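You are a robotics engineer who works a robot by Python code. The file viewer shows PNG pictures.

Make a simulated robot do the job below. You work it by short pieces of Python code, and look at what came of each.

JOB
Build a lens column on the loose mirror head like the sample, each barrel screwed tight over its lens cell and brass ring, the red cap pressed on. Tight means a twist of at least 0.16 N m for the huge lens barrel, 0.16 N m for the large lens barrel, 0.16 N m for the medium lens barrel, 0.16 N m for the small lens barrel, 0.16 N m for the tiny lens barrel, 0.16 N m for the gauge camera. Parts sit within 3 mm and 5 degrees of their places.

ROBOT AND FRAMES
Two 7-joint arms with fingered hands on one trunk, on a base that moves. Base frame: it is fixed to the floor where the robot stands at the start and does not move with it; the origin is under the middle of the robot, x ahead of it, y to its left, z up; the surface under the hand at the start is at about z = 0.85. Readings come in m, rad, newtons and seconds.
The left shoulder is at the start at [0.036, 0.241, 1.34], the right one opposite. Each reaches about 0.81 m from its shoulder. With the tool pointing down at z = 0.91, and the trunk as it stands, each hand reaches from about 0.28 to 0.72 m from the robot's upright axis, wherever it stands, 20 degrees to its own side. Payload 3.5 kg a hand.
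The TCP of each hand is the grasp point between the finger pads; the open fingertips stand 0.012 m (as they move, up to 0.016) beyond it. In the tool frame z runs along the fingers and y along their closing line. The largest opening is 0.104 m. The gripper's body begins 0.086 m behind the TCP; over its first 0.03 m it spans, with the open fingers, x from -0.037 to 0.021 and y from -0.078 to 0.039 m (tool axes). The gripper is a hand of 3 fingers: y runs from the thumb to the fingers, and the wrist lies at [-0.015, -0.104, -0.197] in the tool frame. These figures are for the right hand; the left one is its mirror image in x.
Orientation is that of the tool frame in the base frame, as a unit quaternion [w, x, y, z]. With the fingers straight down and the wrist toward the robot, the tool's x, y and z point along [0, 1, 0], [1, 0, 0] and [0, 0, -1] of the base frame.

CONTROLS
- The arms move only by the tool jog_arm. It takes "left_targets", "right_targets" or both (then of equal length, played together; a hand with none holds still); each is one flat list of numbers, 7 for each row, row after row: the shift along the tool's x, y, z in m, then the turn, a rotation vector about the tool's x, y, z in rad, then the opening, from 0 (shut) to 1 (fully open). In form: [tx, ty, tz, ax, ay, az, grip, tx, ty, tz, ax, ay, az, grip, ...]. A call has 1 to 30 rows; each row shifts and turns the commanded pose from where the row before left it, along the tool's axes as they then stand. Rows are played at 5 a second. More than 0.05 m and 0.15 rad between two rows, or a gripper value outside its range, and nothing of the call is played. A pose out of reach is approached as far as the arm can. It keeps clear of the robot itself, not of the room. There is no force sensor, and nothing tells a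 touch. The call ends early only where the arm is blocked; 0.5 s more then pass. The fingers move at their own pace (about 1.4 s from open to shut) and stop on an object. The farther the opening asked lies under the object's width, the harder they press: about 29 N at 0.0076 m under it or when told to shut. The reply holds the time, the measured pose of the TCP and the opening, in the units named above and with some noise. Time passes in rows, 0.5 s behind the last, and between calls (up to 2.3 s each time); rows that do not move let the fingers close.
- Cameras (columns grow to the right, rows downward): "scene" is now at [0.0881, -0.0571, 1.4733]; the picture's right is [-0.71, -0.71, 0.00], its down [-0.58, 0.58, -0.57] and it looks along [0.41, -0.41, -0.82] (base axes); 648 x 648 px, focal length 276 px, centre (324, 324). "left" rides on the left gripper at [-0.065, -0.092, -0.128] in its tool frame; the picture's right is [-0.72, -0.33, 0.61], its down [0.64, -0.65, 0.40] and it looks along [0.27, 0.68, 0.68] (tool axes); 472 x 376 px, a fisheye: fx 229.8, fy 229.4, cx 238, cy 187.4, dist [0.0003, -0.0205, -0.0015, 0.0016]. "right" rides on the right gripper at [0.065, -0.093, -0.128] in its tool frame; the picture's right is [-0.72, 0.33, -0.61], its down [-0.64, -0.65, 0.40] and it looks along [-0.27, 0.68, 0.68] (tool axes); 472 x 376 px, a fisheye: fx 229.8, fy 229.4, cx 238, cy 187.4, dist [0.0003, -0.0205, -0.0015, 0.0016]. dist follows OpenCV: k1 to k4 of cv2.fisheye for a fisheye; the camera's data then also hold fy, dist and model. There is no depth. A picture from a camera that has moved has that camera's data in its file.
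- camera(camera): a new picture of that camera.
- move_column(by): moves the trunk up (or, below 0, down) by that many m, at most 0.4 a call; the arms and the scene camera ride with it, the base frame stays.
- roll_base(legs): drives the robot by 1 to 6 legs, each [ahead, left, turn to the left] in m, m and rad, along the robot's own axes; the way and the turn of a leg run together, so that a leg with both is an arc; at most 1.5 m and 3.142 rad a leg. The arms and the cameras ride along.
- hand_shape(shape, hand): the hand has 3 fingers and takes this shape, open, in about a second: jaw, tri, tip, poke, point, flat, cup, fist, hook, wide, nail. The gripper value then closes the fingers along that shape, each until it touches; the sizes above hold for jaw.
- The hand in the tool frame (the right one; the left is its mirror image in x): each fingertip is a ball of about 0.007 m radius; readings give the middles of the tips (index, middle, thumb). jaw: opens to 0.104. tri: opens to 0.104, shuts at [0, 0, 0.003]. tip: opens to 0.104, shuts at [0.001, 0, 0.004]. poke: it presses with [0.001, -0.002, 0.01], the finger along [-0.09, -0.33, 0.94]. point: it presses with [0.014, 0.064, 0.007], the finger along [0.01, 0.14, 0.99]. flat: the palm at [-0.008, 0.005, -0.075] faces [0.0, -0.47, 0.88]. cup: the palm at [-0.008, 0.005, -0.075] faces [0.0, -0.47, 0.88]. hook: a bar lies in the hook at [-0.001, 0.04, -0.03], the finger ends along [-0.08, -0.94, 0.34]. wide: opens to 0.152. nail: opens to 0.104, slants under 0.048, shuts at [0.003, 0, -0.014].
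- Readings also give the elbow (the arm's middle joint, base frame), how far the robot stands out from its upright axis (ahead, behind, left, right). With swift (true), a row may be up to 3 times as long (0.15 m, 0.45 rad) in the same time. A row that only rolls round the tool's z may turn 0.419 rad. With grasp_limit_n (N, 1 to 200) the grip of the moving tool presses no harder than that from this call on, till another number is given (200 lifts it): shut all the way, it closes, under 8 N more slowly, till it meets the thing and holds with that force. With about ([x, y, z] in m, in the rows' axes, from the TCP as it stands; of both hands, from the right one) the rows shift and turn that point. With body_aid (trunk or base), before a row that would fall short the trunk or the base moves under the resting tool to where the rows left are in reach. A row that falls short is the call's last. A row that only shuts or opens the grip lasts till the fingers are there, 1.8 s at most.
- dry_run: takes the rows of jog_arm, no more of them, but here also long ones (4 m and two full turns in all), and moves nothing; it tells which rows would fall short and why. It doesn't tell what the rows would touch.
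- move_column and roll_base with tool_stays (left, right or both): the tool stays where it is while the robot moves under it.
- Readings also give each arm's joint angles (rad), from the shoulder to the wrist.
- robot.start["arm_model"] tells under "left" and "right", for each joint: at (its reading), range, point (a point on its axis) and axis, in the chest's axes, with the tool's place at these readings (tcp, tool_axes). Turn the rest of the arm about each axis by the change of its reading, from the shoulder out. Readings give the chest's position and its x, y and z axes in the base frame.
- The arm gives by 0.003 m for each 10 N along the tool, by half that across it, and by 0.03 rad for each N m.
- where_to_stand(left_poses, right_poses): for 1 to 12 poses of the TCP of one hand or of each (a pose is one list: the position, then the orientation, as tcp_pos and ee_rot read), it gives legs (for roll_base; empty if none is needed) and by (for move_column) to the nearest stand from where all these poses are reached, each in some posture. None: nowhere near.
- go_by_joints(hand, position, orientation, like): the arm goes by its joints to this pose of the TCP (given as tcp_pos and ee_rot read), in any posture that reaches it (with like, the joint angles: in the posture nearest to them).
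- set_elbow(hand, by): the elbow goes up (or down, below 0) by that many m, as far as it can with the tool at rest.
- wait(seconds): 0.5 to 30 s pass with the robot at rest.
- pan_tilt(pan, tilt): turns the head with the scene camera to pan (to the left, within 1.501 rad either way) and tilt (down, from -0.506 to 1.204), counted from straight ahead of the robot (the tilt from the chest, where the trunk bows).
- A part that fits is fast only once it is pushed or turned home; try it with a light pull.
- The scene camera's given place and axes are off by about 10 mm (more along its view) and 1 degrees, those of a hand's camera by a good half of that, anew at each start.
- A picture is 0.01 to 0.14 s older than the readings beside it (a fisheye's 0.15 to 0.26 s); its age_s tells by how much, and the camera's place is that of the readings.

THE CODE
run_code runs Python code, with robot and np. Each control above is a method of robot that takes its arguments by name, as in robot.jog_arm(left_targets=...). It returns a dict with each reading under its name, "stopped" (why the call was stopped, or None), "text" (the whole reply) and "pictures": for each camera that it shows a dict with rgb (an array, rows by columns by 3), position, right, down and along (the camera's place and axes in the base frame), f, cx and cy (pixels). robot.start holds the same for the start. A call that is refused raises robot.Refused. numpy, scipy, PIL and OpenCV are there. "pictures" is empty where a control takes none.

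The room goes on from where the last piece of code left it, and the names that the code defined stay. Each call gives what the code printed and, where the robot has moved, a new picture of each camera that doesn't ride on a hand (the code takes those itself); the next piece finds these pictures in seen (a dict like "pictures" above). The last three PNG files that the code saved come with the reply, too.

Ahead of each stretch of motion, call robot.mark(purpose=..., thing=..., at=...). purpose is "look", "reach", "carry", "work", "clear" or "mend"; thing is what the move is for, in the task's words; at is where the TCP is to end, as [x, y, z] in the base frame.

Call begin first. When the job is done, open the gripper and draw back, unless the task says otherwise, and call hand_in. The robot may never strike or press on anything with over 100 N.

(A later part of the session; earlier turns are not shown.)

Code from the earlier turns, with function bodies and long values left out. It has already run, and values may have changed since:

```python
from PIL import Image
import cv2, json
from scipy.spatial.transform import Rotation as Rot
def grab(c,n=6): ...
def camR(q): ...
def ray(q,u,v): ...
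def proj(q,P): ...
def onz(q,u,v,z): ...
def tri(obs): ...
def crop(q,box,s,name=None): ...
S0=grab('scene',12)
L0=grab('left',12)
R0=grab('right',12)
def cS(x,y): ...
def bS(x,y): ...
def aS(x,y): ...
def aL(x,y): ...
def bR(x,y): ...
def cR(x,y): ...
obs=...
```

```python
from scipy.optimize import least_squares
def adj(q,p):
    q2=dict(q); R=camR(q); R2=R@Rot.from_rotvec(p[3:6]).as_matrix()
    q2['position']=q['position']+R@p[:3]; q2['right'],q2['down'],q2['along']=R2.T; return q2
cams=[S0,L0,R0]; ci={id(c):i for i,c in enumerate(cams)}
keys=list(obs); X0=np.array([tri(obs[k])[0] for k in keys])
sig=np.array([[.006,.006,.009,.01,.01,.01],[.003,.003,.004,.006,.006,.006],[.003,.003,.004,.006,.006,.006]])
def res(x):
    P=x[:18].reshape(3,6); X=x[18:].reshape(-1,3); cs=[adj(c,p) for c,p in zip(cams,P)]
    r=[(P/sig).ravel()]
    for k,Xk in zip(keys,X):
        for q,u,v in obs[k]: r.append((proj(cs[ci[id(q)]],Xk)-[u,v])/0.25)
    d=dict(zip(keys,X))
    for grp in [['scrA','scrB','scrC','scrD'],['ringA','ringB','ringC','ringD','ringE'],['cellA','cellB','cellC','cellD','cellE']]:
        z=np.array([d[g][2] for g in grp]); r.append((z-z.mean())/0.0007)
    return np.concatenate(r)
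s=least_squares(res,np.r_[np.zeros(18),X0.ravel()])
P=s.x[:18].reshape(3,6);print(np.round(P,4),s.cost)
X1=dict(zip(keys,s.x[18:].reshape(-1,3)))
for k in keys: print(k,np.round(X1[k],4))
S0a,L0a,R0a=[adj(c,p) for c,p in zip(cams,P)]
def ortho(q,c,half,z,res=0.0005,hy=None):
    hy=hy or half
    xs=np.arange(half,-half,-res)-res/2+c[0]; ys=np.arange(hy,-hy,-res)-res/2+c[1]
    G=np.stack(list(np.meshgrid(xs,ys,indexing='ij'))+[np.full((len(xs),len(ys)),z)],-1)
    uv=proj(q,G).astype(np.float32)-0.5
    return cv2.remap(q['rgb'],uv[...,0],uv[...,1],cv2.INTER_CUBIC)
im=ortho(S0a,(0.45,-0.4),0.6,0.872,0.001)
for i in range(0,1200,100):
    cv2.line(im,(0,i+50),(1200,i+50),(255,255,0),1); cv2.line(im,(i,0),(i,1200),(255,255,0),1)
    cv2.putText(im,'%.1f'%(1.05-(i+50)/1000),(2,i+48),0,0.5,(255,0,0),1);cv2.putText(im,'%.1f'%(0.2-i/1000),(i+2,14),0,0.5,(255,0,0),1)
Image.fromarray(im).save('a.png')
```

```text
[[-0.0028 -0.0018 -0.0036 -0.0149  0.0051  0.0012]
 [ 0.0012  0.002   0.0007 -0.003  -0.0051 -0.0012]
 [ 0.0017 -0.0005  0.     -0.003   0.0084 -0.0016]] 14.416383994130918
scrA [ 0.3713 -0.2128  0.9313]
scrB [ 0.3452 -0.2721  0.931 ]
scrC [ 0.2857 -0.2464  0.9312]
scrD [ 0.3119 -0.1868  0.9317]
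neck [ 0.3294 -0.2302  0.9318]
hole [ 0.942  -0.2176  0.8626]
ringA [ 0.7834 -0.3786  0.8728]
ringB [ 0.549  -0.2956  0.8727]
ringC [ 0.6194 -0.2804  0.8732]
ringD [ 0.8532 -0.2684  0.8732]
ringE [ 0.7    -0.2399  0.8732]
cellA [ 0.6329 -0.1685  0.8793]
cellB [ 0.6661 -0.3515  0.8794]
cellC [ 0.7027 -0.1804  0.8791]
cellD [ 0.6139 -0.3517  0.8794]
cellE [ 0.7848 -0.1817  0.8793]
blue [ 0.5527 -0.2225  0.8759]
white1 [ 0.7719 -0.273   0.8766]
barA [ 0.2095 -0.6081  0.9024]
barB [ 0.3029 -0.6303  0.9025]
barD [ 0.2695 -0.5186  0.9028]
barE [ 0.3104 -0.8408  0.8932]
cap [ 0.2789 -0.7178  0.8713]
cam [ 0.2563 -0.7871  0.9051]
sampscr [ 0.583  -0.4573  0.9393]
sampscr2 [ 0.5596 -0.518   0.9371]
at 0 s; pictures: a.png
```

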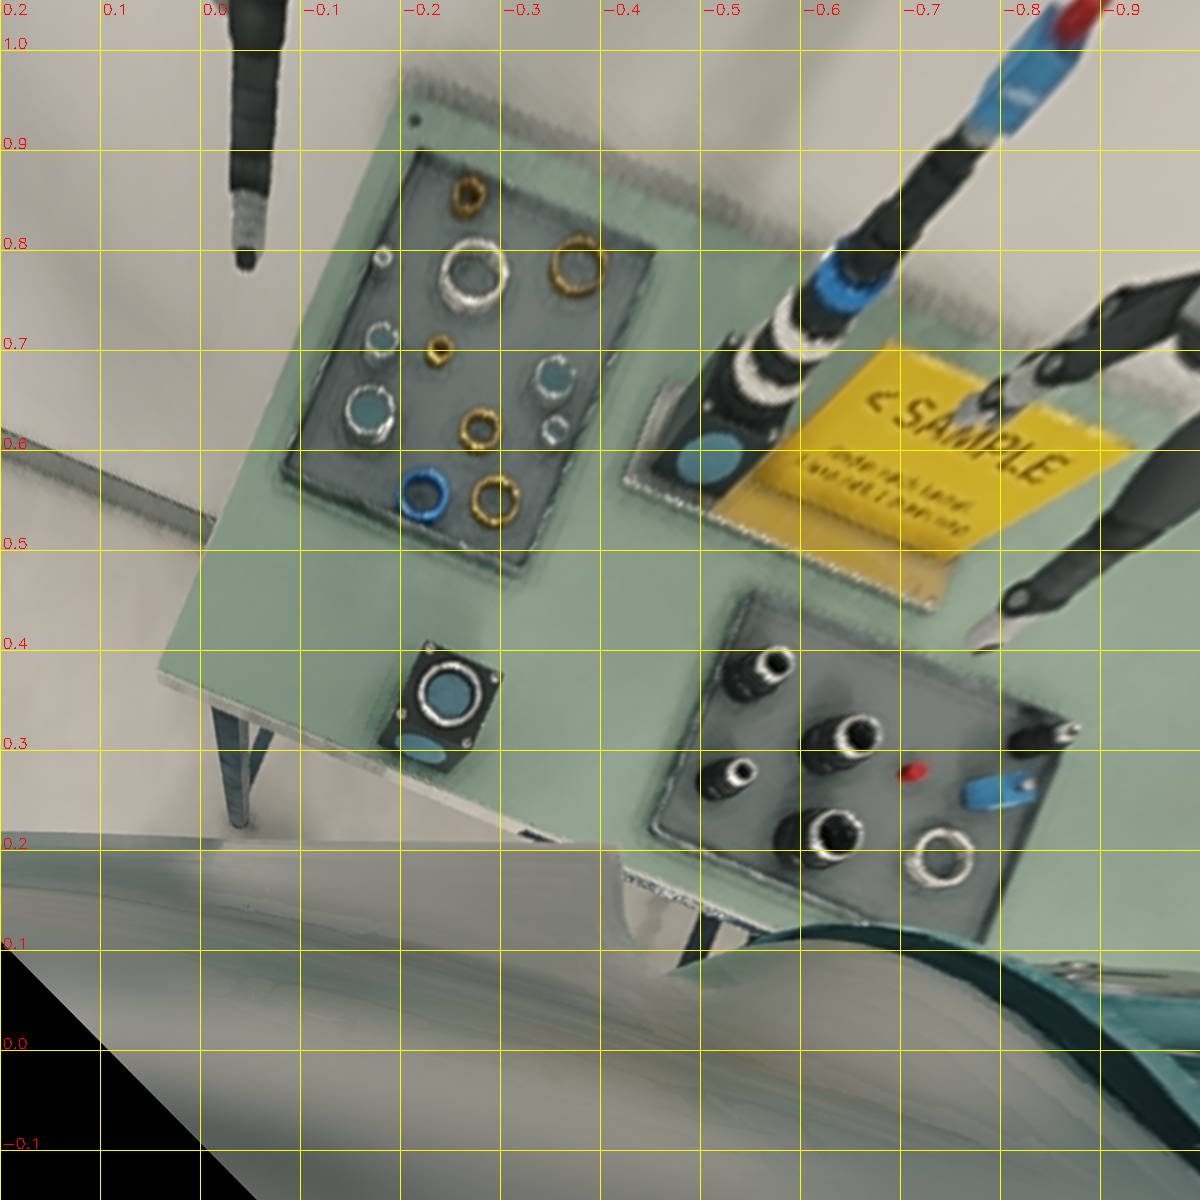

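```python
AM=robot.start['arm_model']
def q2R(q): return Rot.from_quat([q[1],q[2],q[3],q[0]]).as_matrix()
def R2q(R):
    x=Rot.from_matrix(R).as_quat(); return [x[3],x[0],x[1],x[2]]
def Rz(a): return Rot.from_rotvec([0,0,a]).as_matrix()
RD=np.array([[0,1,0],[1,0,0],[0,0,-1.]]).T
def down(yaw_deg): return Rz(np.radians(yaw_deg))@RD
def pose(p,R): return [float(v) for v in list(p)+R2q(R)]
def fk(h,q,full=False):
    m=AM[h]; R=np.eye(3); t=np.zeros(3); pts=[];axs=[]
    for i in range(7):
        a=np.array(m['axis'][i]);a/=np.linalg.norm(a); p=np.array(m['point'][i])
        pts.append(R@p+t); axs.append(R@a)
        Ri=Rot.from_rotvec(a*(q[i]-m['at'][i])).as_matrix()
        t=t+R@(p-Ri@p); R=R@Ri
    T=np.array(m['tool_axes']).T
    out=(R@np.array(m['tcp'])+t, R@T)
    return out+(np.array(pts),np.array(axs)) if full else out
for h in ['left','right']:
    p,R,pts,axs=fk(h,robot.start[h+'_joint angles'],True)
    C=np.array(robot.start['chest axes']).T; c=np.array(robot.start['chest position'])
    print(np.round(C@p+c,4),np.round(C@R,3)); print(np.round(pts,3)); print(np.round(np.linalg.norm(np.diff(pts,axis=0),axis=1),3))
    print(np.round(fk(h,np.zeros(7),True)[2],3),np.round(fk(h,np.zeros(7),True)[3],3),np.round(fk(h,np.zeros(7))[0],3))
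Lp=[pose([.853,-.268,.875],down(-22)),pose([.783,-.379,.875],down(-30)),pose([.785,-.18,.875],down(-22)),pose([.329,-.23,.94],down(-60)),pose([.329,-.23,1.12],down(-60))]
Rp=[pose([.31,-.84,.88],down(-45)),pose([.19,-.74,.875],down(-60)),pose([.329,-.23,.95],down(20)),pose([.329,-.23,1.2],down(20))]
for a,b in [(Lp,Rp),(Lp[:3],None),(Lp,None),(None,Rp)]:
    kw={}
    if a: kw['left_poses']=a
    if b: kw['right_poses']=b
    print(robot.where_to_stand(**kw)['text'])
```

```text
[ 0.4707 -0.0491  1.2064] [[ 0.001  1.     0.   ]
 [ 1.    -0.001  0.001]
 [ 0.001  0.    -1.   ]]
[[ 0.02   0.174  0.   ]
 [ 0.02   0.24   0.   ]
 [ 0.106  0.234 -0.027]
 [ 0.31   0.196 -0.076]
 [ 0.34   0.12  -0.031]
 [ 0.346 -0.035  0.078]
 [ 0.381 -0.035  0.036]]
[0.067 0.09  0.213 0.094 0.189 0.055]
[[ 0.02   0.174  0.   ]
 [ 0.02   0.24   0.   ]
 [ 0.02   0.241 -0.09 ]
 [ 0.049  0.241 -0.302]
 [ 0.02   0.241 -0.391]
 [ 0.02   0.241 -0.58 ]
 [ 0.02   0.241 -0.635]] [[ 0. -1.  0.]
 [ 1.  0. -0.]
 [ 0.  0.  1.]
 [ 0. -1.  0.]
 [ 0.  0.  1.]
 [ 0. -1.  0.]
 [-0.  0.  1.]] [-0.015  0.225 -0.8  ]
[ 0.3202 -0.4327  1.1646] [[-0.002  1.    -0.001]
 [ 1.     0.002 -0.   ]
 [-0.    -0.001 -1.   ]]
[[ 0.02  -0.174  0.   ]
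 [ 0.02  -0.24   0.   ]
 [ 0.009 -0.294  0.073]
 [ 0.007 -0.433  0.233]
 [ 0.077 -0.454  0.175]
 [ 0.198 -0.449  0.03 ]
 [ 0.233 -0.449 -0.013]]
[0.067 0.091 0.213 0.094 0.189 0.055]
[[ 0.02  -0.174  0.   ]
 [ 0.02  -0.24   0.   ]
 [ 0.02  -0.24  -0.091]
 [ 0.049 -0.241 -0.302]
 [ 0.02  -0.24  -0.391]
 [ 0.02  -0.241 -0.58 ]
 [ 0.02  -0.241 -0.635]] [[ 0. -1.  0.]
 [-1.  0.  0.]
 [-0. -0. -1.]
 [-0. -1.  0.]
 [ 0. -0. -1.]
 [ 0. -1.  0.]
 [ 0. -0. -1.]] [-0.015 -0.225 -0.8  ]
legs: None
by: None
legs: [[0.15, -0.075, 0.0], [0.0, 0.0, -1.047]]
by: -0.1
legs: [[0.15, 0.15, 0.0], [0.0, 0.0, -1.571]]
by: -0.4
legs: [[0.0, -0.225, 0.0]]
by: 0.0
at 0 s; pictures: scene
```

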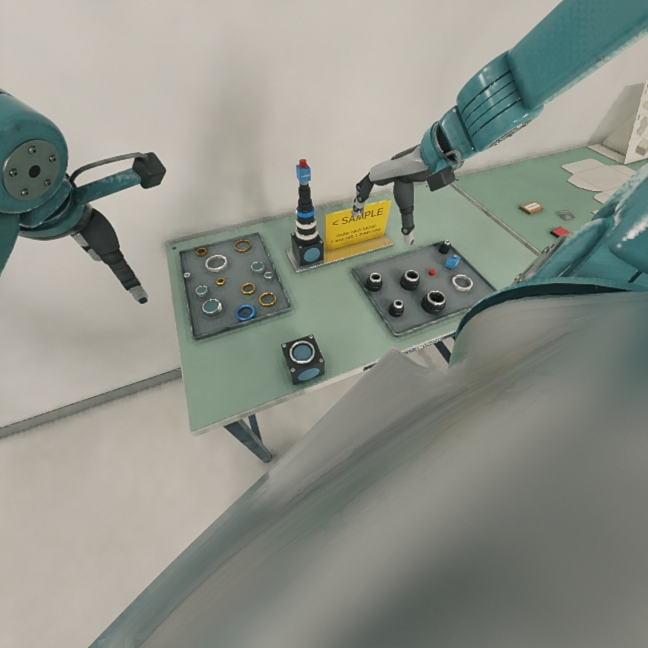

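```python
import warnings; warnings.filterwarnings('ignore')
def rv(a,t): return Rot.from_rotvec(np.outer(np.atleast_1d(t),a)).as_matrix()
KIN={}
for h,sg in [('left',1),('right',-1)]:
    p,T,pts,axs=fk(h,np.zeros(7),True)
    U,_,Vt=np.linalg.svd(T);T=U@Vt
    KIN[h]=dict(S=pts[1],E=pts[3],W=pts[5],T=T,wt=T.T@(pts[5]-p),sg=sg,rng=np.array(AM[h]['range']))
_q4=np.linspace(0.2,2.52,400)
def ik_all(h,p,R,C,c,n=72):
    """all postures (swivel samples) for a base-frame pose; C,c chest axes/position. returns q, margin, elbow(chest frame)"""
    K=KIN[h];sg=K['sg']; p=C.T@(np.asarray(p)-c); R=C.T@R
    W=p+R@K['wt']; d=W-K['S']; D=np.linalg.norm(d)
    if 'tab' not in K: K['tab']=np.linalg.norm(K['E']-K['S']+rv([0,-1,0],_q4)@(K['W']-K['E']),axis=1)
    if D>K['tab'].max() or D<K['tab'].min(): return None
    q4=np.interp(-D,-K['tab'],_q4); R4=rv([0,-1,0],q4)[0]; v=K['E']-K['S']+R4@(K['W']-K['E'])
    a=np.cross(v,d); R0=rv(a/np.linalg.norm(a),np.arctan2(np.linalg.norm(a),v@d))[0]
    Rs=rv(d/D,np.linspace(-np.pi,np.pi,n,endpoint=False))@R0
    e=Rot.from_matrix(Rs).as_euler('YXZ')
    Rw=np.transpose(Rs@R4,(0,2,1))@R@K['T'].T; w=Rot.from_matrix(Rw).as_euler('ZYZ')
    wrap=lambda x:(x+np.pi)%(2*np.pi)-np.pi
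    out=[];El=[]
    for e_ in (e,np.c_[e[:,0]+np.pi,np.pi-e[:,1],e[:,2]+np.pi]):
        for w_ in (w,np.c_[w[:,0]+np.pi,-w[:,1],w[:,2]+np.pi]):
            out.append(wrap(np.c_[-e_[:,0],sg*e_[:,1],sg*e_[:,2],np.full(n,q4),sg*w_[:,0],-w_[:,1],sg*w_[:,2]])); El.append(K['S']+Rs@(K['E']-K['S']))
    Q=np.concatenate(out);El=np.concatenate(El)
    m=np.minimum(Q-K['rng'][:,0],K['rng'][:,1]-Q).min(1)
    return Q,m,El,W
C0=np.array(robot.start['chest axes']).T; c0=np.array(robot.start['chest position'])
for h in ['left','right']:
    Q,m,El,W=ik_all(h,robot.start[h+'_tcp_pos'],q2R(robot.start[h+'_ee_rot']),C0,c0,720)
    i=np.argmin(np.linalg.norm(Q-robot.start[h+'_joint angles'],axis=1)); print(np.round(Q[i],3),robot.start[h+'_joint angles'],KIN[h]['wt'])
def chest(x,y,hd,dz=0):
    R=Rz(np.radians(hd)); return R@C0, np.array([x,y,0])+R@np.array([0.019,0,1.3412+dz])
def okpose(h,p,R,C,c,mg=0.08):
    r=ik_all(h,p,R,C,c,48)
    if r is None: return False
    Q,m,El,W=r
    body=lambda P:(np.abs(P[...,1])<0.21)&(P[...,0]<0.17)&(P[...,0]>-0.2)
    if body(W): return False
    return bool(((m>mg)&~body(El)&(El[:,2]<0.25)).any())
def yawstr(h,p,C,c,hd):
    return ''.join('#' if okpose(h,p,down(hd+y),C,c) else '.' for y in range(-180,180,10))
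print(' '*28+'-180     -90      0        90')
for ahead in [0.28,0.34,0.40]:
  for lat in [0.1,0,-0.1]:
    for z in [0.95,1.08,1.2]:
        C,c=chest(0,0,0)
        print('%.2f %5.2f %.2f'%(ahead,lat,z),' '*10,'R',yawstr('right',[ahead,lat,z],C,c,0),' L',yawstr('left',[ahead,lat,z],C,c,0))
```

```text
[ 1.258 -0.068 -0.977  1.667  0.472 -2.012  1.124] [1.262, -0.068, -0.974, 1.662, 0.476, -2.011, 1.122] [ 0.01516799 -0.10440135 -0.19723274]
[ 0.159  2.507 -0.754  2.366  0.732 -0.037  1.467] [0.148, 2.515, -0.747, 2.358, 0.738, -0.026, 1.468] [-0.01507319 -0.10445154 -0.19726629]
                            -180     -90      0        90
0.28  0.10 0.95            R ##..................################  L #################....###############
0.28  0.10 1.08            R ###.................################  L ##########.............#############
0.28  0.10 1.20            R ###..................###############  L ##########.............#############
0.28  0.00 0.95            R ################....################  L #################....###############
0.28  0.00 1.08            R ###############..........###########  L ############..........##############
0.28  0.00 1.20            R ##############...........###########  L ############...........#############
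0.28 -0.10 0.95            R ################....################  L #################..................#
0.28 -0.10 1.08            R ##############.............#########  L #################.................##
0.28 -0.10 1.20            R ##############.............#########  L ################..................##
0.34  0.10 0.95            R ...............#####################  L ####################################
0.34  0.10 1.08            R #..............#####################  L ##############......################
0.34  0.10 1.20            R #..............#####################  L ##############......################
0.34  0.00 0.95            R ####################################  L ####################################
0.34  0.00 1.08            R ####################################  L ####################################
0.34  0.00 1.20            R ####################################  L ####################################
0.34 -0.10 0.95            R ####################################  L .#####################..............
0.34 -0.10 1.08            R #################......#############  L ######################..............
0.34 -0.10 1.20            R #################......#############  L ######################..............
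0.40  0.10 0.95            R ..............###################...  L ####################################
0.40  0.10 1.08            R ..............#####################.  L ####################################
0.40  0.10 1.20            R ..............#####################.  L ####################################
0.40  0.00 0.95            R ####################################  L ####################################
0.40  0.00 1.08            R ####################################  L ####################################
0.40  0.00 1.20            R ####################################  L ####################################
0.40 -0.10 0.95            R ####################################  L ....###################.............
0.40 -0.10 1.08            R ####################################  L ..#####################.............
0.40 -0.10 1.20            R ####################################  L ..#####################.............
at 0 s; pictures: none, as the robot has not moved
```

```python
def rel_row(p0,R0,p1,R1,g):
    return list(R0.T@(np.asarray(p1)-p0))+list(Rot.from_matrix(R0.T@R1).as_rotvec())+[g]
pL=np.array(robot.start['left_tcp_pos']);RL=q2R(robot.start['left_ee_rot'])
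for x in [0.66,0.70,0.74,0.78,0.82,0.86,0.9,0.95]:
    r=robot.dry_run(left_targets=[float(v) for v in rel_row(pL,RL,[x,0.24,0.875],down(0),1)])
    print(x,r['text'].replace('\n',' | '))
```

```text
0.66 every row is in reach | left fingertips at the last pose, as now bent (base frame): [[0.718, 0.233, 0.872], [0.719, 0.25, 0.871], [0.601, 0.239, 0.873]]
0.7 left hand would fall short: row 1 (row 1: the arm is stretched; short by 0.055 m and 0.0 rad; the last pose is in reach with the trunk moved by -0.15 m; with body_aid the robot looks for a place from which the rows are in reach) | left fingertips at the last pose, as now bent (base frame): [[0.758, 0.233, 0.872], [0.759, 0.25, 0.871], [0.641, 0.239, 0.873]]
0.74 left hand would fall short: row 1 (row 1: the arm is stretched; short by 0.104 m and 0.0 rad; the last pose is in reach with the trunk moved by -0.25 m; with body_aid the robot looks for a place from which the rows are in reach) | left fingertips at the last pose, as now bent (base frame): [[0.798, 0.233, 0.872], [0.799, 0.25, 0.871], [0.681, 0.239, 0.873]]
0.78 left hand would fall short: row 1 (row 1: the arm is stretched; short by 0.151 m and 0.0 rad; the last pose is in reach with the trunk moved by -0.35 m; with body_aid the robot looks for a place from which the rows are in reach) | left fingertips at the last pose, as now bent (base frame): [[0.838, 0.233, 0.872], [0.839, 0.25, 0.871], [0.721, 0.239, 0.873]]
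0.82 left hand would fall short: row 1 (row 1: the arm is stretched; short by 0.198 m and 0.0 rad; the last pose is in reach with the trunk moved by -0.35 m; with body_aid the robot looks for a place from which the rows are in reach) | left fingertips at the last pose, as now bent (base frame): [[0.878, 0.233, 0.871], [0.879, 0.25, 0.87], [0.761, 0.239, 0.873]]
0.86 left hand would fall short: row 1 (row 1: the arm is stretched; short by 0.242 m and 0.0 rad; no clear posture reaches the last pose from here; it does with the base 0.1 m ahead and 0.0 to the left and the trunk moved by -0.3; with body_aid the robot looks for a place from which the rows are in reach) | left fingertips at the last pose, as now bent (base frame): [[0.918, 0.233, 0.871], [0.919, 0.25, 0.87], [0.801, 0.239, 0.873]]
0.9 left hand would fall short: row 1 (row 1: the arm is stretched; short by 0.284 m and 0.0 rad; no clear posture reaches the last pose from here; it does with the base 0.2 m ahead and 0.0 to the left and the trunk moved by -0.15; with body_aid the robot looks for a place from which the rows are in reach) | left fingertips at the last pose, as now bent (base frame): [[0.958, 0.233, 0.871], [0.959, 0.25, 0.87], [0.841, 0.239, 0.873]]
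0.95 left hand would fall short: row 1 (row 1: the arm is stretched; short by 0.338 m and 0.0 rad; no clear posture reaches the last pose from here; it does with the base 0.2 m ahead and 0.0 to the left and the trunk moved by -0.3; with body_aid the robot looks for a place from which the rows are in reach) | left fingertips at the last pose, as now bent (base frame): [[1.008, 0.233, 0.871], [1.009, 0.25, 0.87], [0.891, 0.239, 0.872]]
at 0 s; pictures: scene
```

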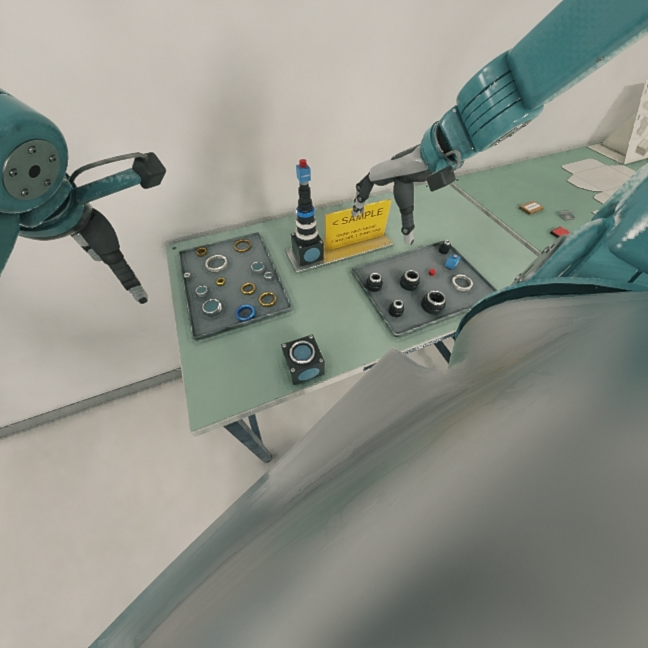

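```python
ims=[]
for z in [0.0,0.3]:
    row=[]
    for q in [S0a,L0a,R0a]:
        im=ortho(q,(0.2,-0.1),0.5,z,0.002).copy()
        cv2.circle(im,(int((0.4-0)/0.002),int((0.7-0)/0.002)),120,(255,0,0),1)
        cv2.circle(im,(int((0.4+0.04)/0.002),int((0.7-0.08)/0.002)),120,(0,0,255),1)
        row.append(im)
    ims.append(np.hstack(row))
Image.fromarray(np.vstack(ims)).save('a.png')
```

```text
at 0 s; pictures: a.png
```

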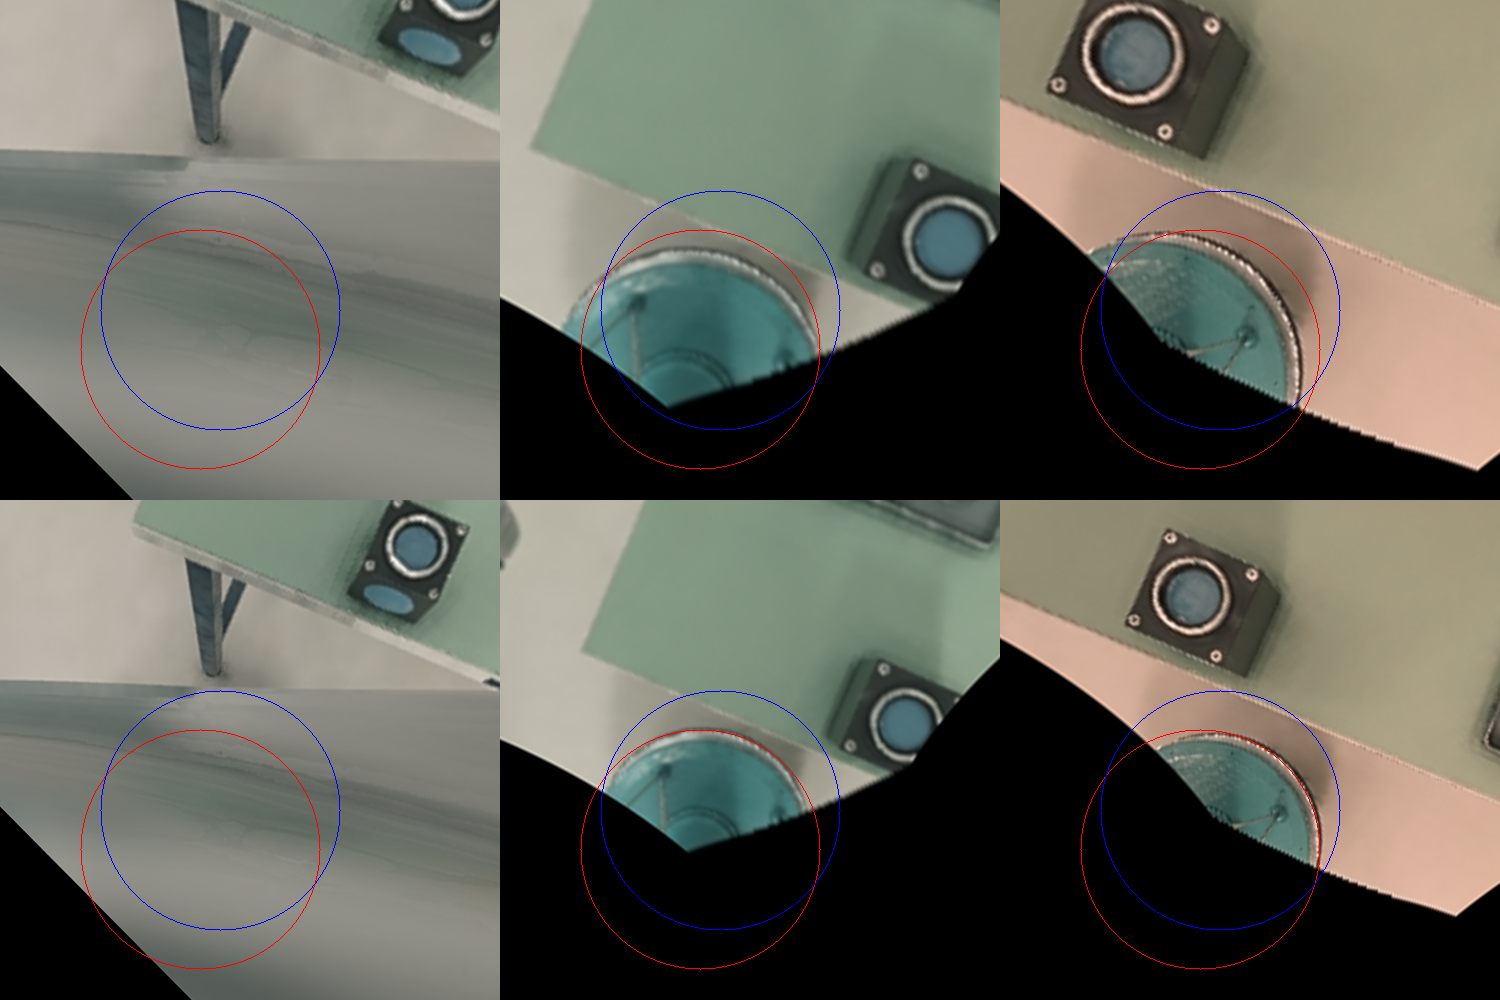

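```python
robot.mark(purpose="reach",thing="huge lens cell",at=[0.633,-0.169,0.88])
r=robot.roll_base(legs=[[0.095,0.002,float(np.radians(-56))]]); print(r['text'])
L1=grab('left',8);R1=grab('right',8)
r=robot.move_column(by=-0.12); print(r['text'])
r=robot.pan_tilt(pan=0.2,tilt=0.9); ST=r
S2=grab('scene',8);L2=grab('left',8);R2=grab('right',8)
crop(L2,(0,0,472,376),3,'a.png');crop(R2,(0,0,472,376),3,'b.png');crop(L1,(0,0,472,376),3,'c.png')
```

```text
t: 3.0
left_tcp_pos: [0.3105, -0.4525, 1.206]
left_ee_rot: [0.0, 0.953, 0.302, 0.001]
left_width: 0.1037
left_shape: jaw
left_fingertips: [[-0.0069, 0.0582, 0.0025], [0.0114, 0.0587, 0.0042], [0.0, -0.0595, 0.0022]]
left_joint angles: [1.262, -0.068, -0.974, 1.662, 0.476, -2.011, 1.122]
left_elbow: [0.4261, -0.19, 1.2521]
right_tcp_pos: [-0.0895, -0.5501, 1.1646]
right_ee_rot: [0.0, 0.953, 0.302, 0.0]
right_width: 0.1036
right_shape: jaw
right_fingertips: [[0.0061, 0.0588, 0.0031], [-0.0106, 0.0592, 0.0046], [-0.0006, -0.0588, 0.0018]]
right_joint angles: [0.148, 2.515, -0.747, 2.358, 0.738, -0.026, 1.468]
right_elbow: [-0.2549, -0.3166, 1.5734]
trunk travel left (down, up): [-0.435, 0.319]
robot x, y, heading: [0.0775, -0.0402, -0.96]
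stands out: [0.546, 0.24, 0.301, 0.515]
chest position: [0.0906, -0.0533, 1.3402]
chest axes: [[0.5756, -0.8165, -0.0451], [0.8173, 0.5762, -0.0001], [0.0261, -0.0368, 0.999]]
head pan, tilt: [-0.785, 0.96]
t: 5.0
left_tcp_pos: [0.3088, -0.4524, 1.0851]
left_ee_rot: [0.001, 0.953, 0.302, 0.001]
left_width: 0.1037
left_shape: jaw
left_fingertips: [[-0.0069, 0.0582, 0.0025], [0.0114, 0.0587, 0.0042], [0.0, -0.0595, 0.0022]]
left_joint angles: [1.426, -0.007, -1.098, 1.756, 0.648, -2.011, 1.307]
left_elbow: [0.46, -0.2075, 1.1555]
right_tcp_pos: [-0.0899, -0.5513, 1.0459]
right_ee_rot: [0.001, 0.953, 0.302, 0.001]
right_width: 0.1036
right_shape: jaw
right_fingertips: [[0.0061, 0.0588, 0.0031], [-0.0106, 0.0592, 0.0046], [-0.0006, -0.0588, 0.0018]]
right_joint angles: [0.314, 2.539, -0.848, 2.417, 0.84, -0.016, 1.307]
right_elbow: [-0.2533, -0.3146, 1.4577]
trunk travel left (down, up): [-0.315, 0.439]
robot x, y, heading: [0.0775, -0.0402, -0.96]
stands out: [0.545, 0.24, 0.303, 0.513]
chest position: [0.1038, -0.0741, 1.2214]
chest axes: [[0.5721, -0.8121, -0.1147], [0.8175, 0.5759, 0.0001], [0.0659, -0.0938, 0.9934]]
head pan, tilt: [-0.785, 0.96]
at 7 s; pictures: scene, a.png, b.png, c.png
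```

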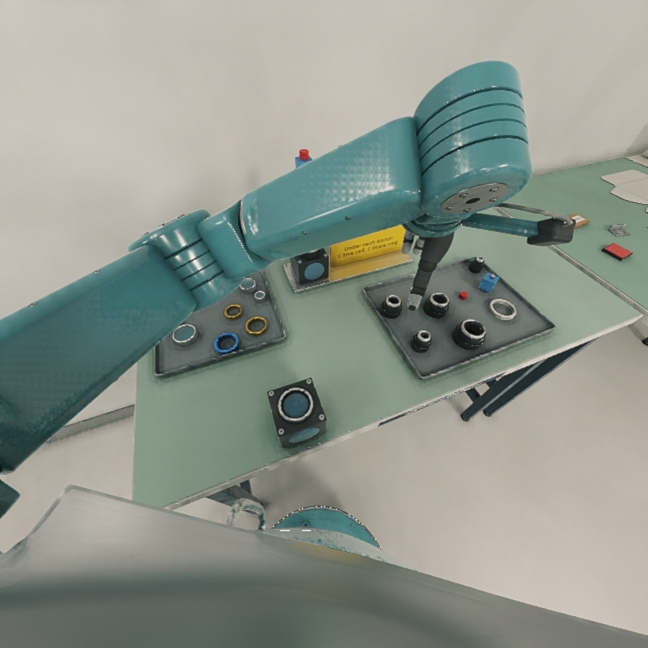

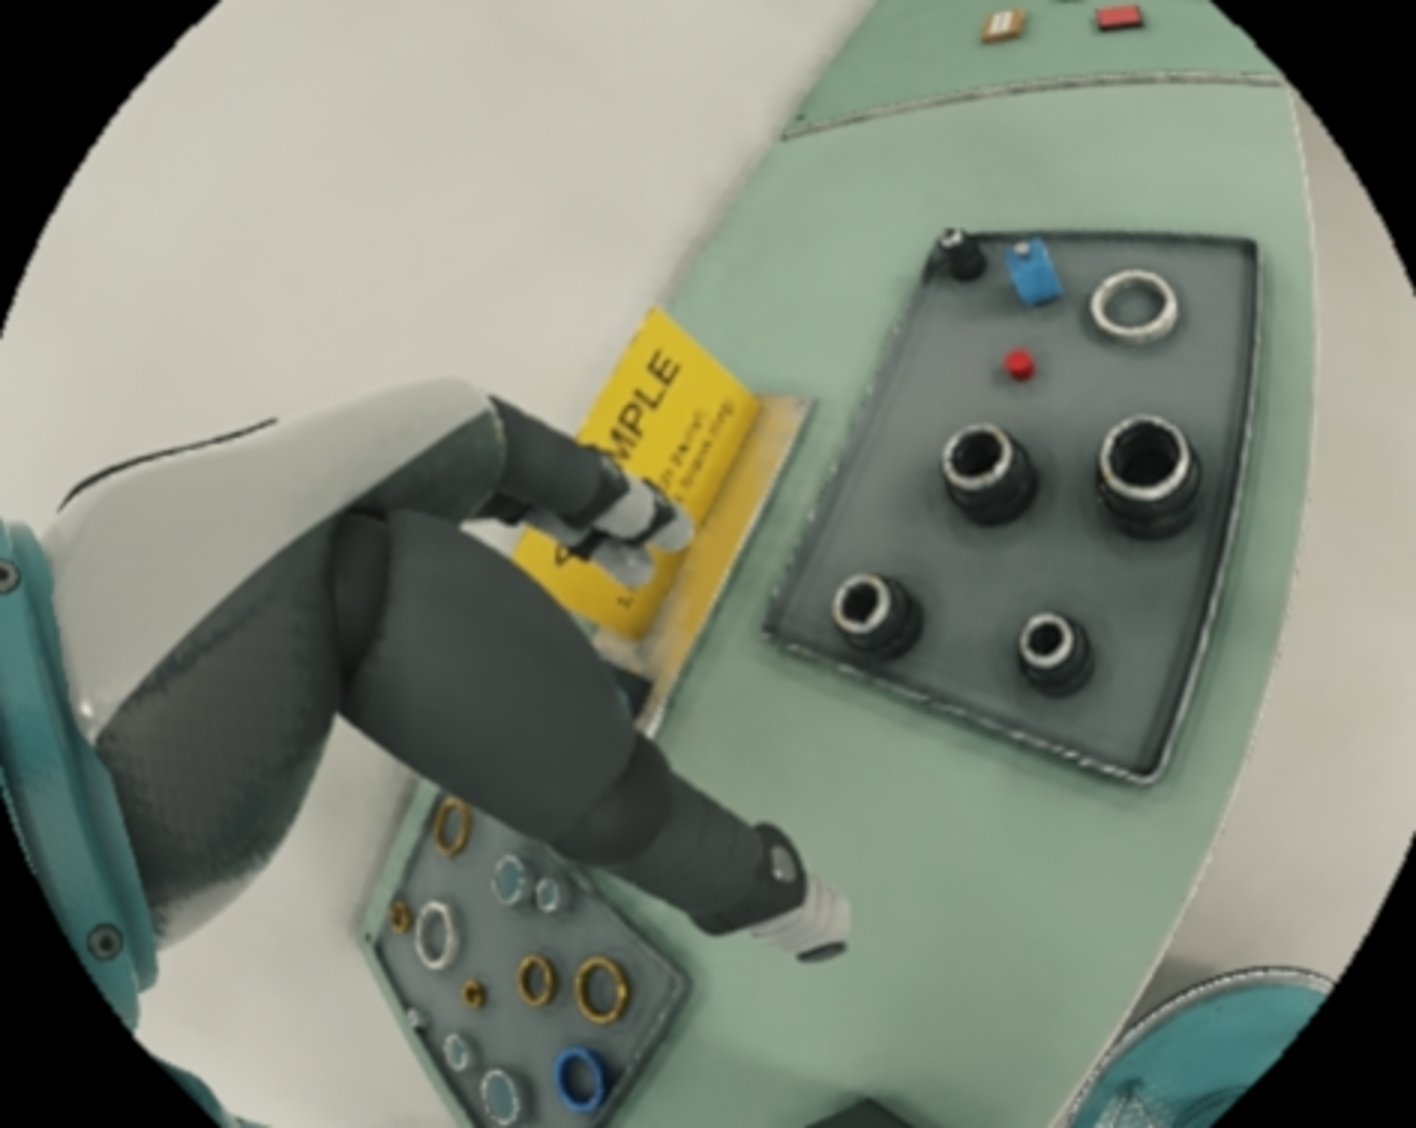

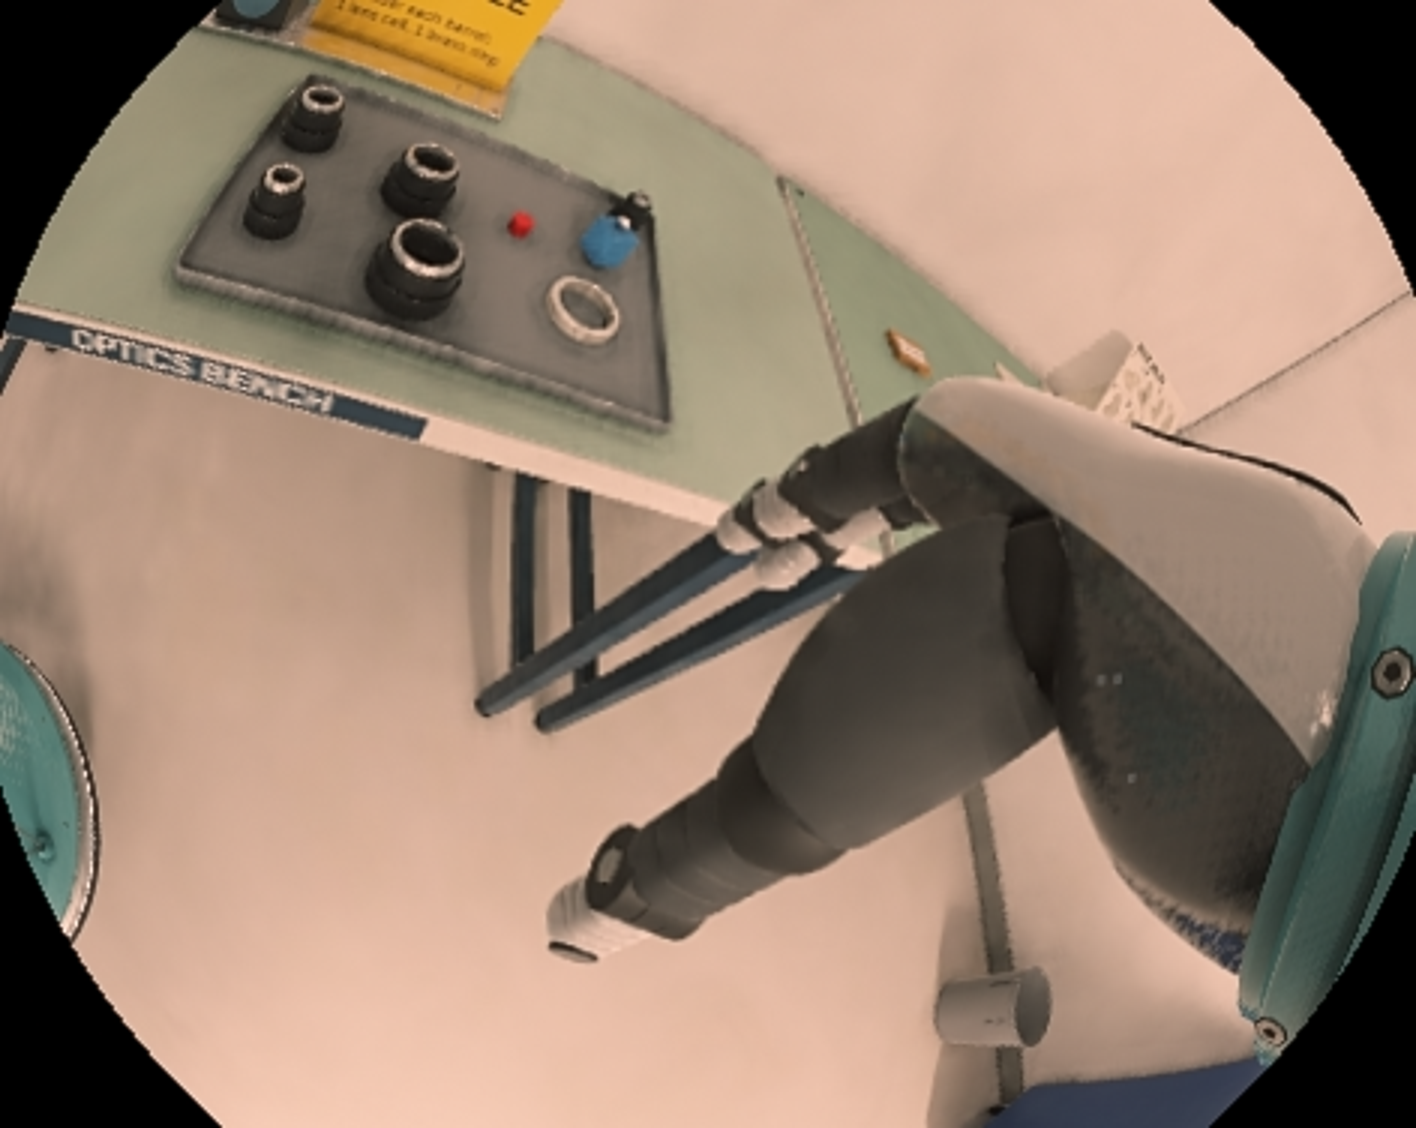

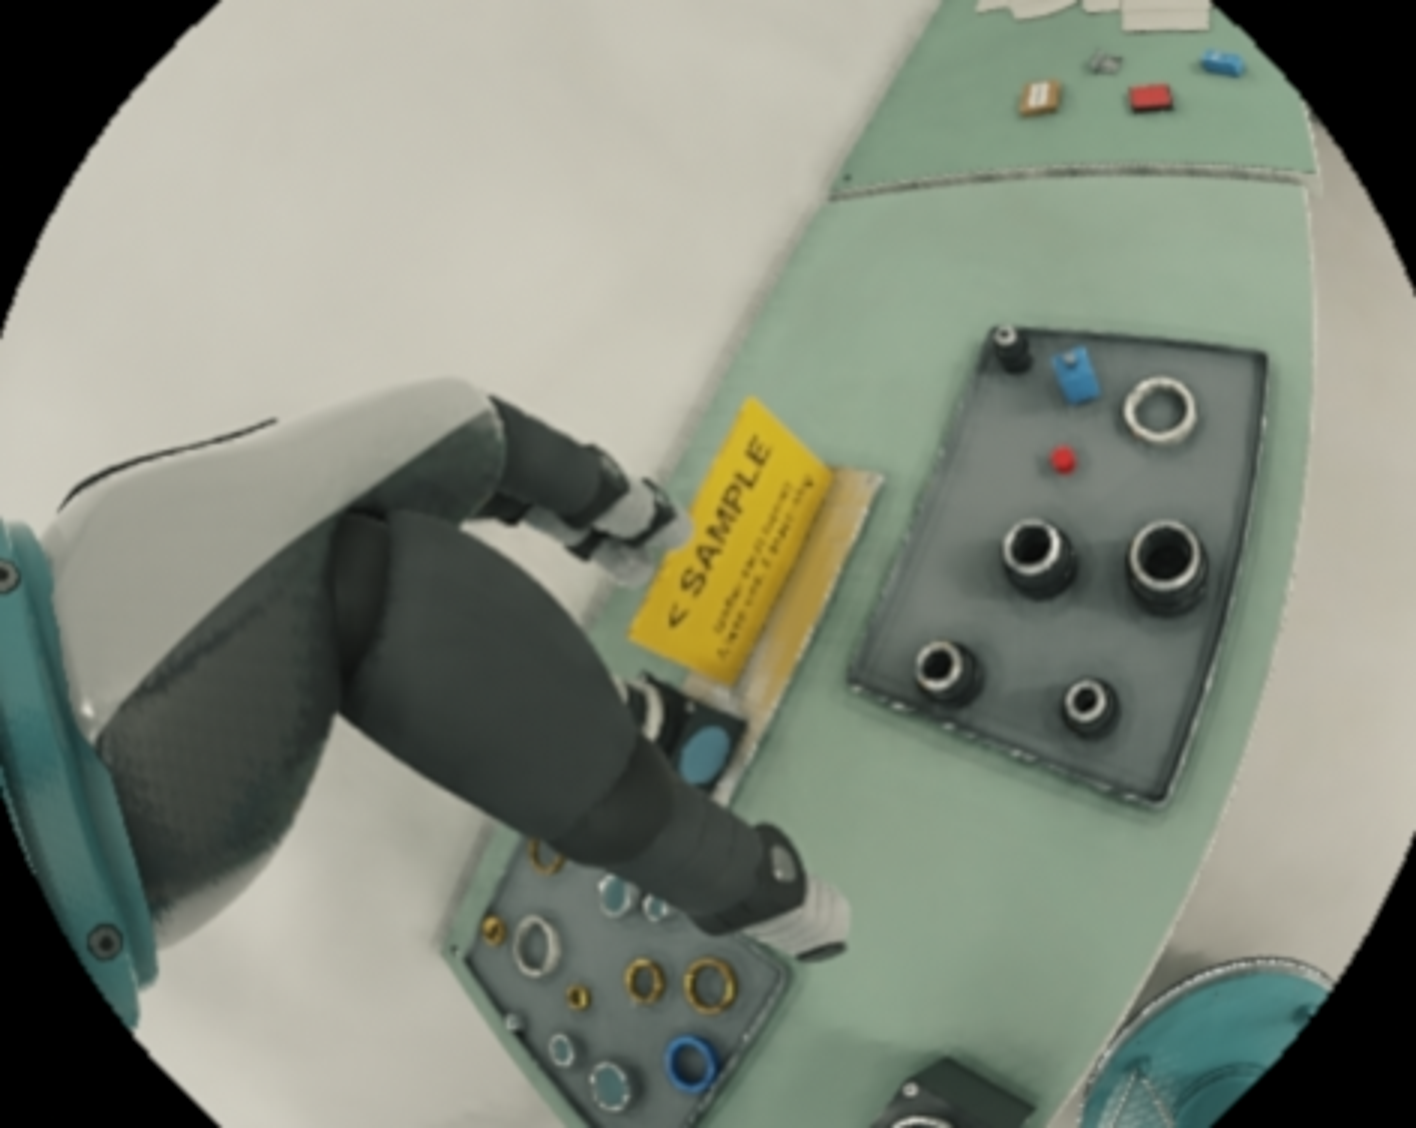

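```python
for c in ['left','scene']:
    qs=[robot.camera(camera=c)['pictures'][c] for i in range(6)]
    for q in qs: print(q['position'],q['along'],q['right'],q['age_s'],q['rgb'][200,300])
print(ST['text'])
crop(L2,(245,65,435,275),7,'a.png');crop(R2,(45,0,245,155),7,'b.png');crop(S2,(250,240,565,455),5,'c.png')
```

```text
[ 0.2034 -0.4152  1.2146] [ 0.6154 -0.4031 -0.6773] [-0.7744 -0.1487 -0.615 ] 0.185 [45 53 49]
[ 0.2034 -0.4152  1.2146] [ 0.6154 -0.4031 -0.6773] [-0.7744 -0.1487 -0.615 ] 0.185 [40 46 44]
[ 0.2034 -0.4152  1.2146] [ 0.6154 -0.4031 -0.6773] [-0.7744 -0.1487 -0.615 ] 0.185 [44 51 47]
[ 0.2034 -0.4152  1.2146] [ 0.6154 -0.4031 -0.6773] [-0.7744 -0.1487 -0.615 ] 0.185 [43 49 46]
[ 0.2034 -0.4152  1.2146] [ 0.6154 -0.4031 -0.6773] [-0.7744 -0.1487 -0.615 ] 0.185 [43 49 46]
[ 0.2034 -0.4152  1.2146] [ 0.6154 -0.4031 -0.6773] [-0.7744 -0.1487 -0.615 ] 0.185 [41 48 44]
[ 0.1788 -0.1501  1.3576] [ 0.4501 -0.4268 -0.7844] [-0.688  -0.7257  0.    ] 0.035 [ 94 142 141]
[ 0.1788 -0.1501  1.3576] [ 0.4501 -0.4268 -0.7844] [-0.688  -0.7257  0.    ] 0.035 [ 95 144 142]
[ 0.1788 -0.1501  1.3576] [ 0.4501 -0.4268 -0.7844] [-0.688  -0.7257  0.    ] 0.035 [ 95 143 142]
[ 0.1788 -0.1501  1.3576] [ 0.4501 -0.4268 -0.7844] [-0.688  -0.7257  0.    ] 0.035 [ 94 142 142]
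[ 0.1788 -0.1501  1.3576] [ 0.4501 -0.4268 -0.7844] [-0.688  -0.7257  0.    ] 0.035 [ 94 142 141]
[ 0.1788 -0.1501  1.3576] [ 0.4501 -0.4268 -0.7844] [-0.688  -0.7257  0.    ] 0.035 [ 95 142 142]
t: 6.6
left_tcp_pos: [0.3112, -0.4537, 1.0855]
left_ee_rot: [0.0, 0.953, 0.302, 0.001]
left_width: 0.1037
left_shape: jaw
left_fingertips: [[-0.0069, 0.0582, 0.0025], [0.0114, 0.0587, 0.0042], [0.0, -0.0595, 0.0022]]
left_joint angles: [1.424, -0.007, -1.098, 1.754, 0.646, -2.009, 1.306]
left_elbow: [0.46, -0.2075, 1.1555]
right_tcp_pos: [-0.0906, -0.5508, 1.0443]
right_ee_rot: [0.0, 0.953, 0.302, 0.0]
right_width: 0.1036
right_shape: jaw
right_fingertips: [[0.0061, 0.0588, 0.0031], [-0.0106, 0.0592, 0.0046], [-0.0006, -0.0588, 0.0018]]
right_joint angles: [0.312, 2.538, -0.848, 2.417, 0.838, -0.016, 1.309]
right_elbow: [-0.2529, -0.3138, 1.455]
trunk travel left (down, up): [-0.315, 0.439]
robot x, y, heading: [0.0775, -0.0403, -0.96]
stands out: [0.546, 0.24, 0.303, 0.513]
chest position: [0.1042, -0.0745, 1.2213]
chest axes: [[0.5721, -0.8121, -0.1153], [0.8175, 0.5759, 0.0], [0.0664, -0.0942, 0.9933]]
head pan, tilt: [0.199, 0.902]
at 7 s; pictures: a.png, b.png, c.png
```

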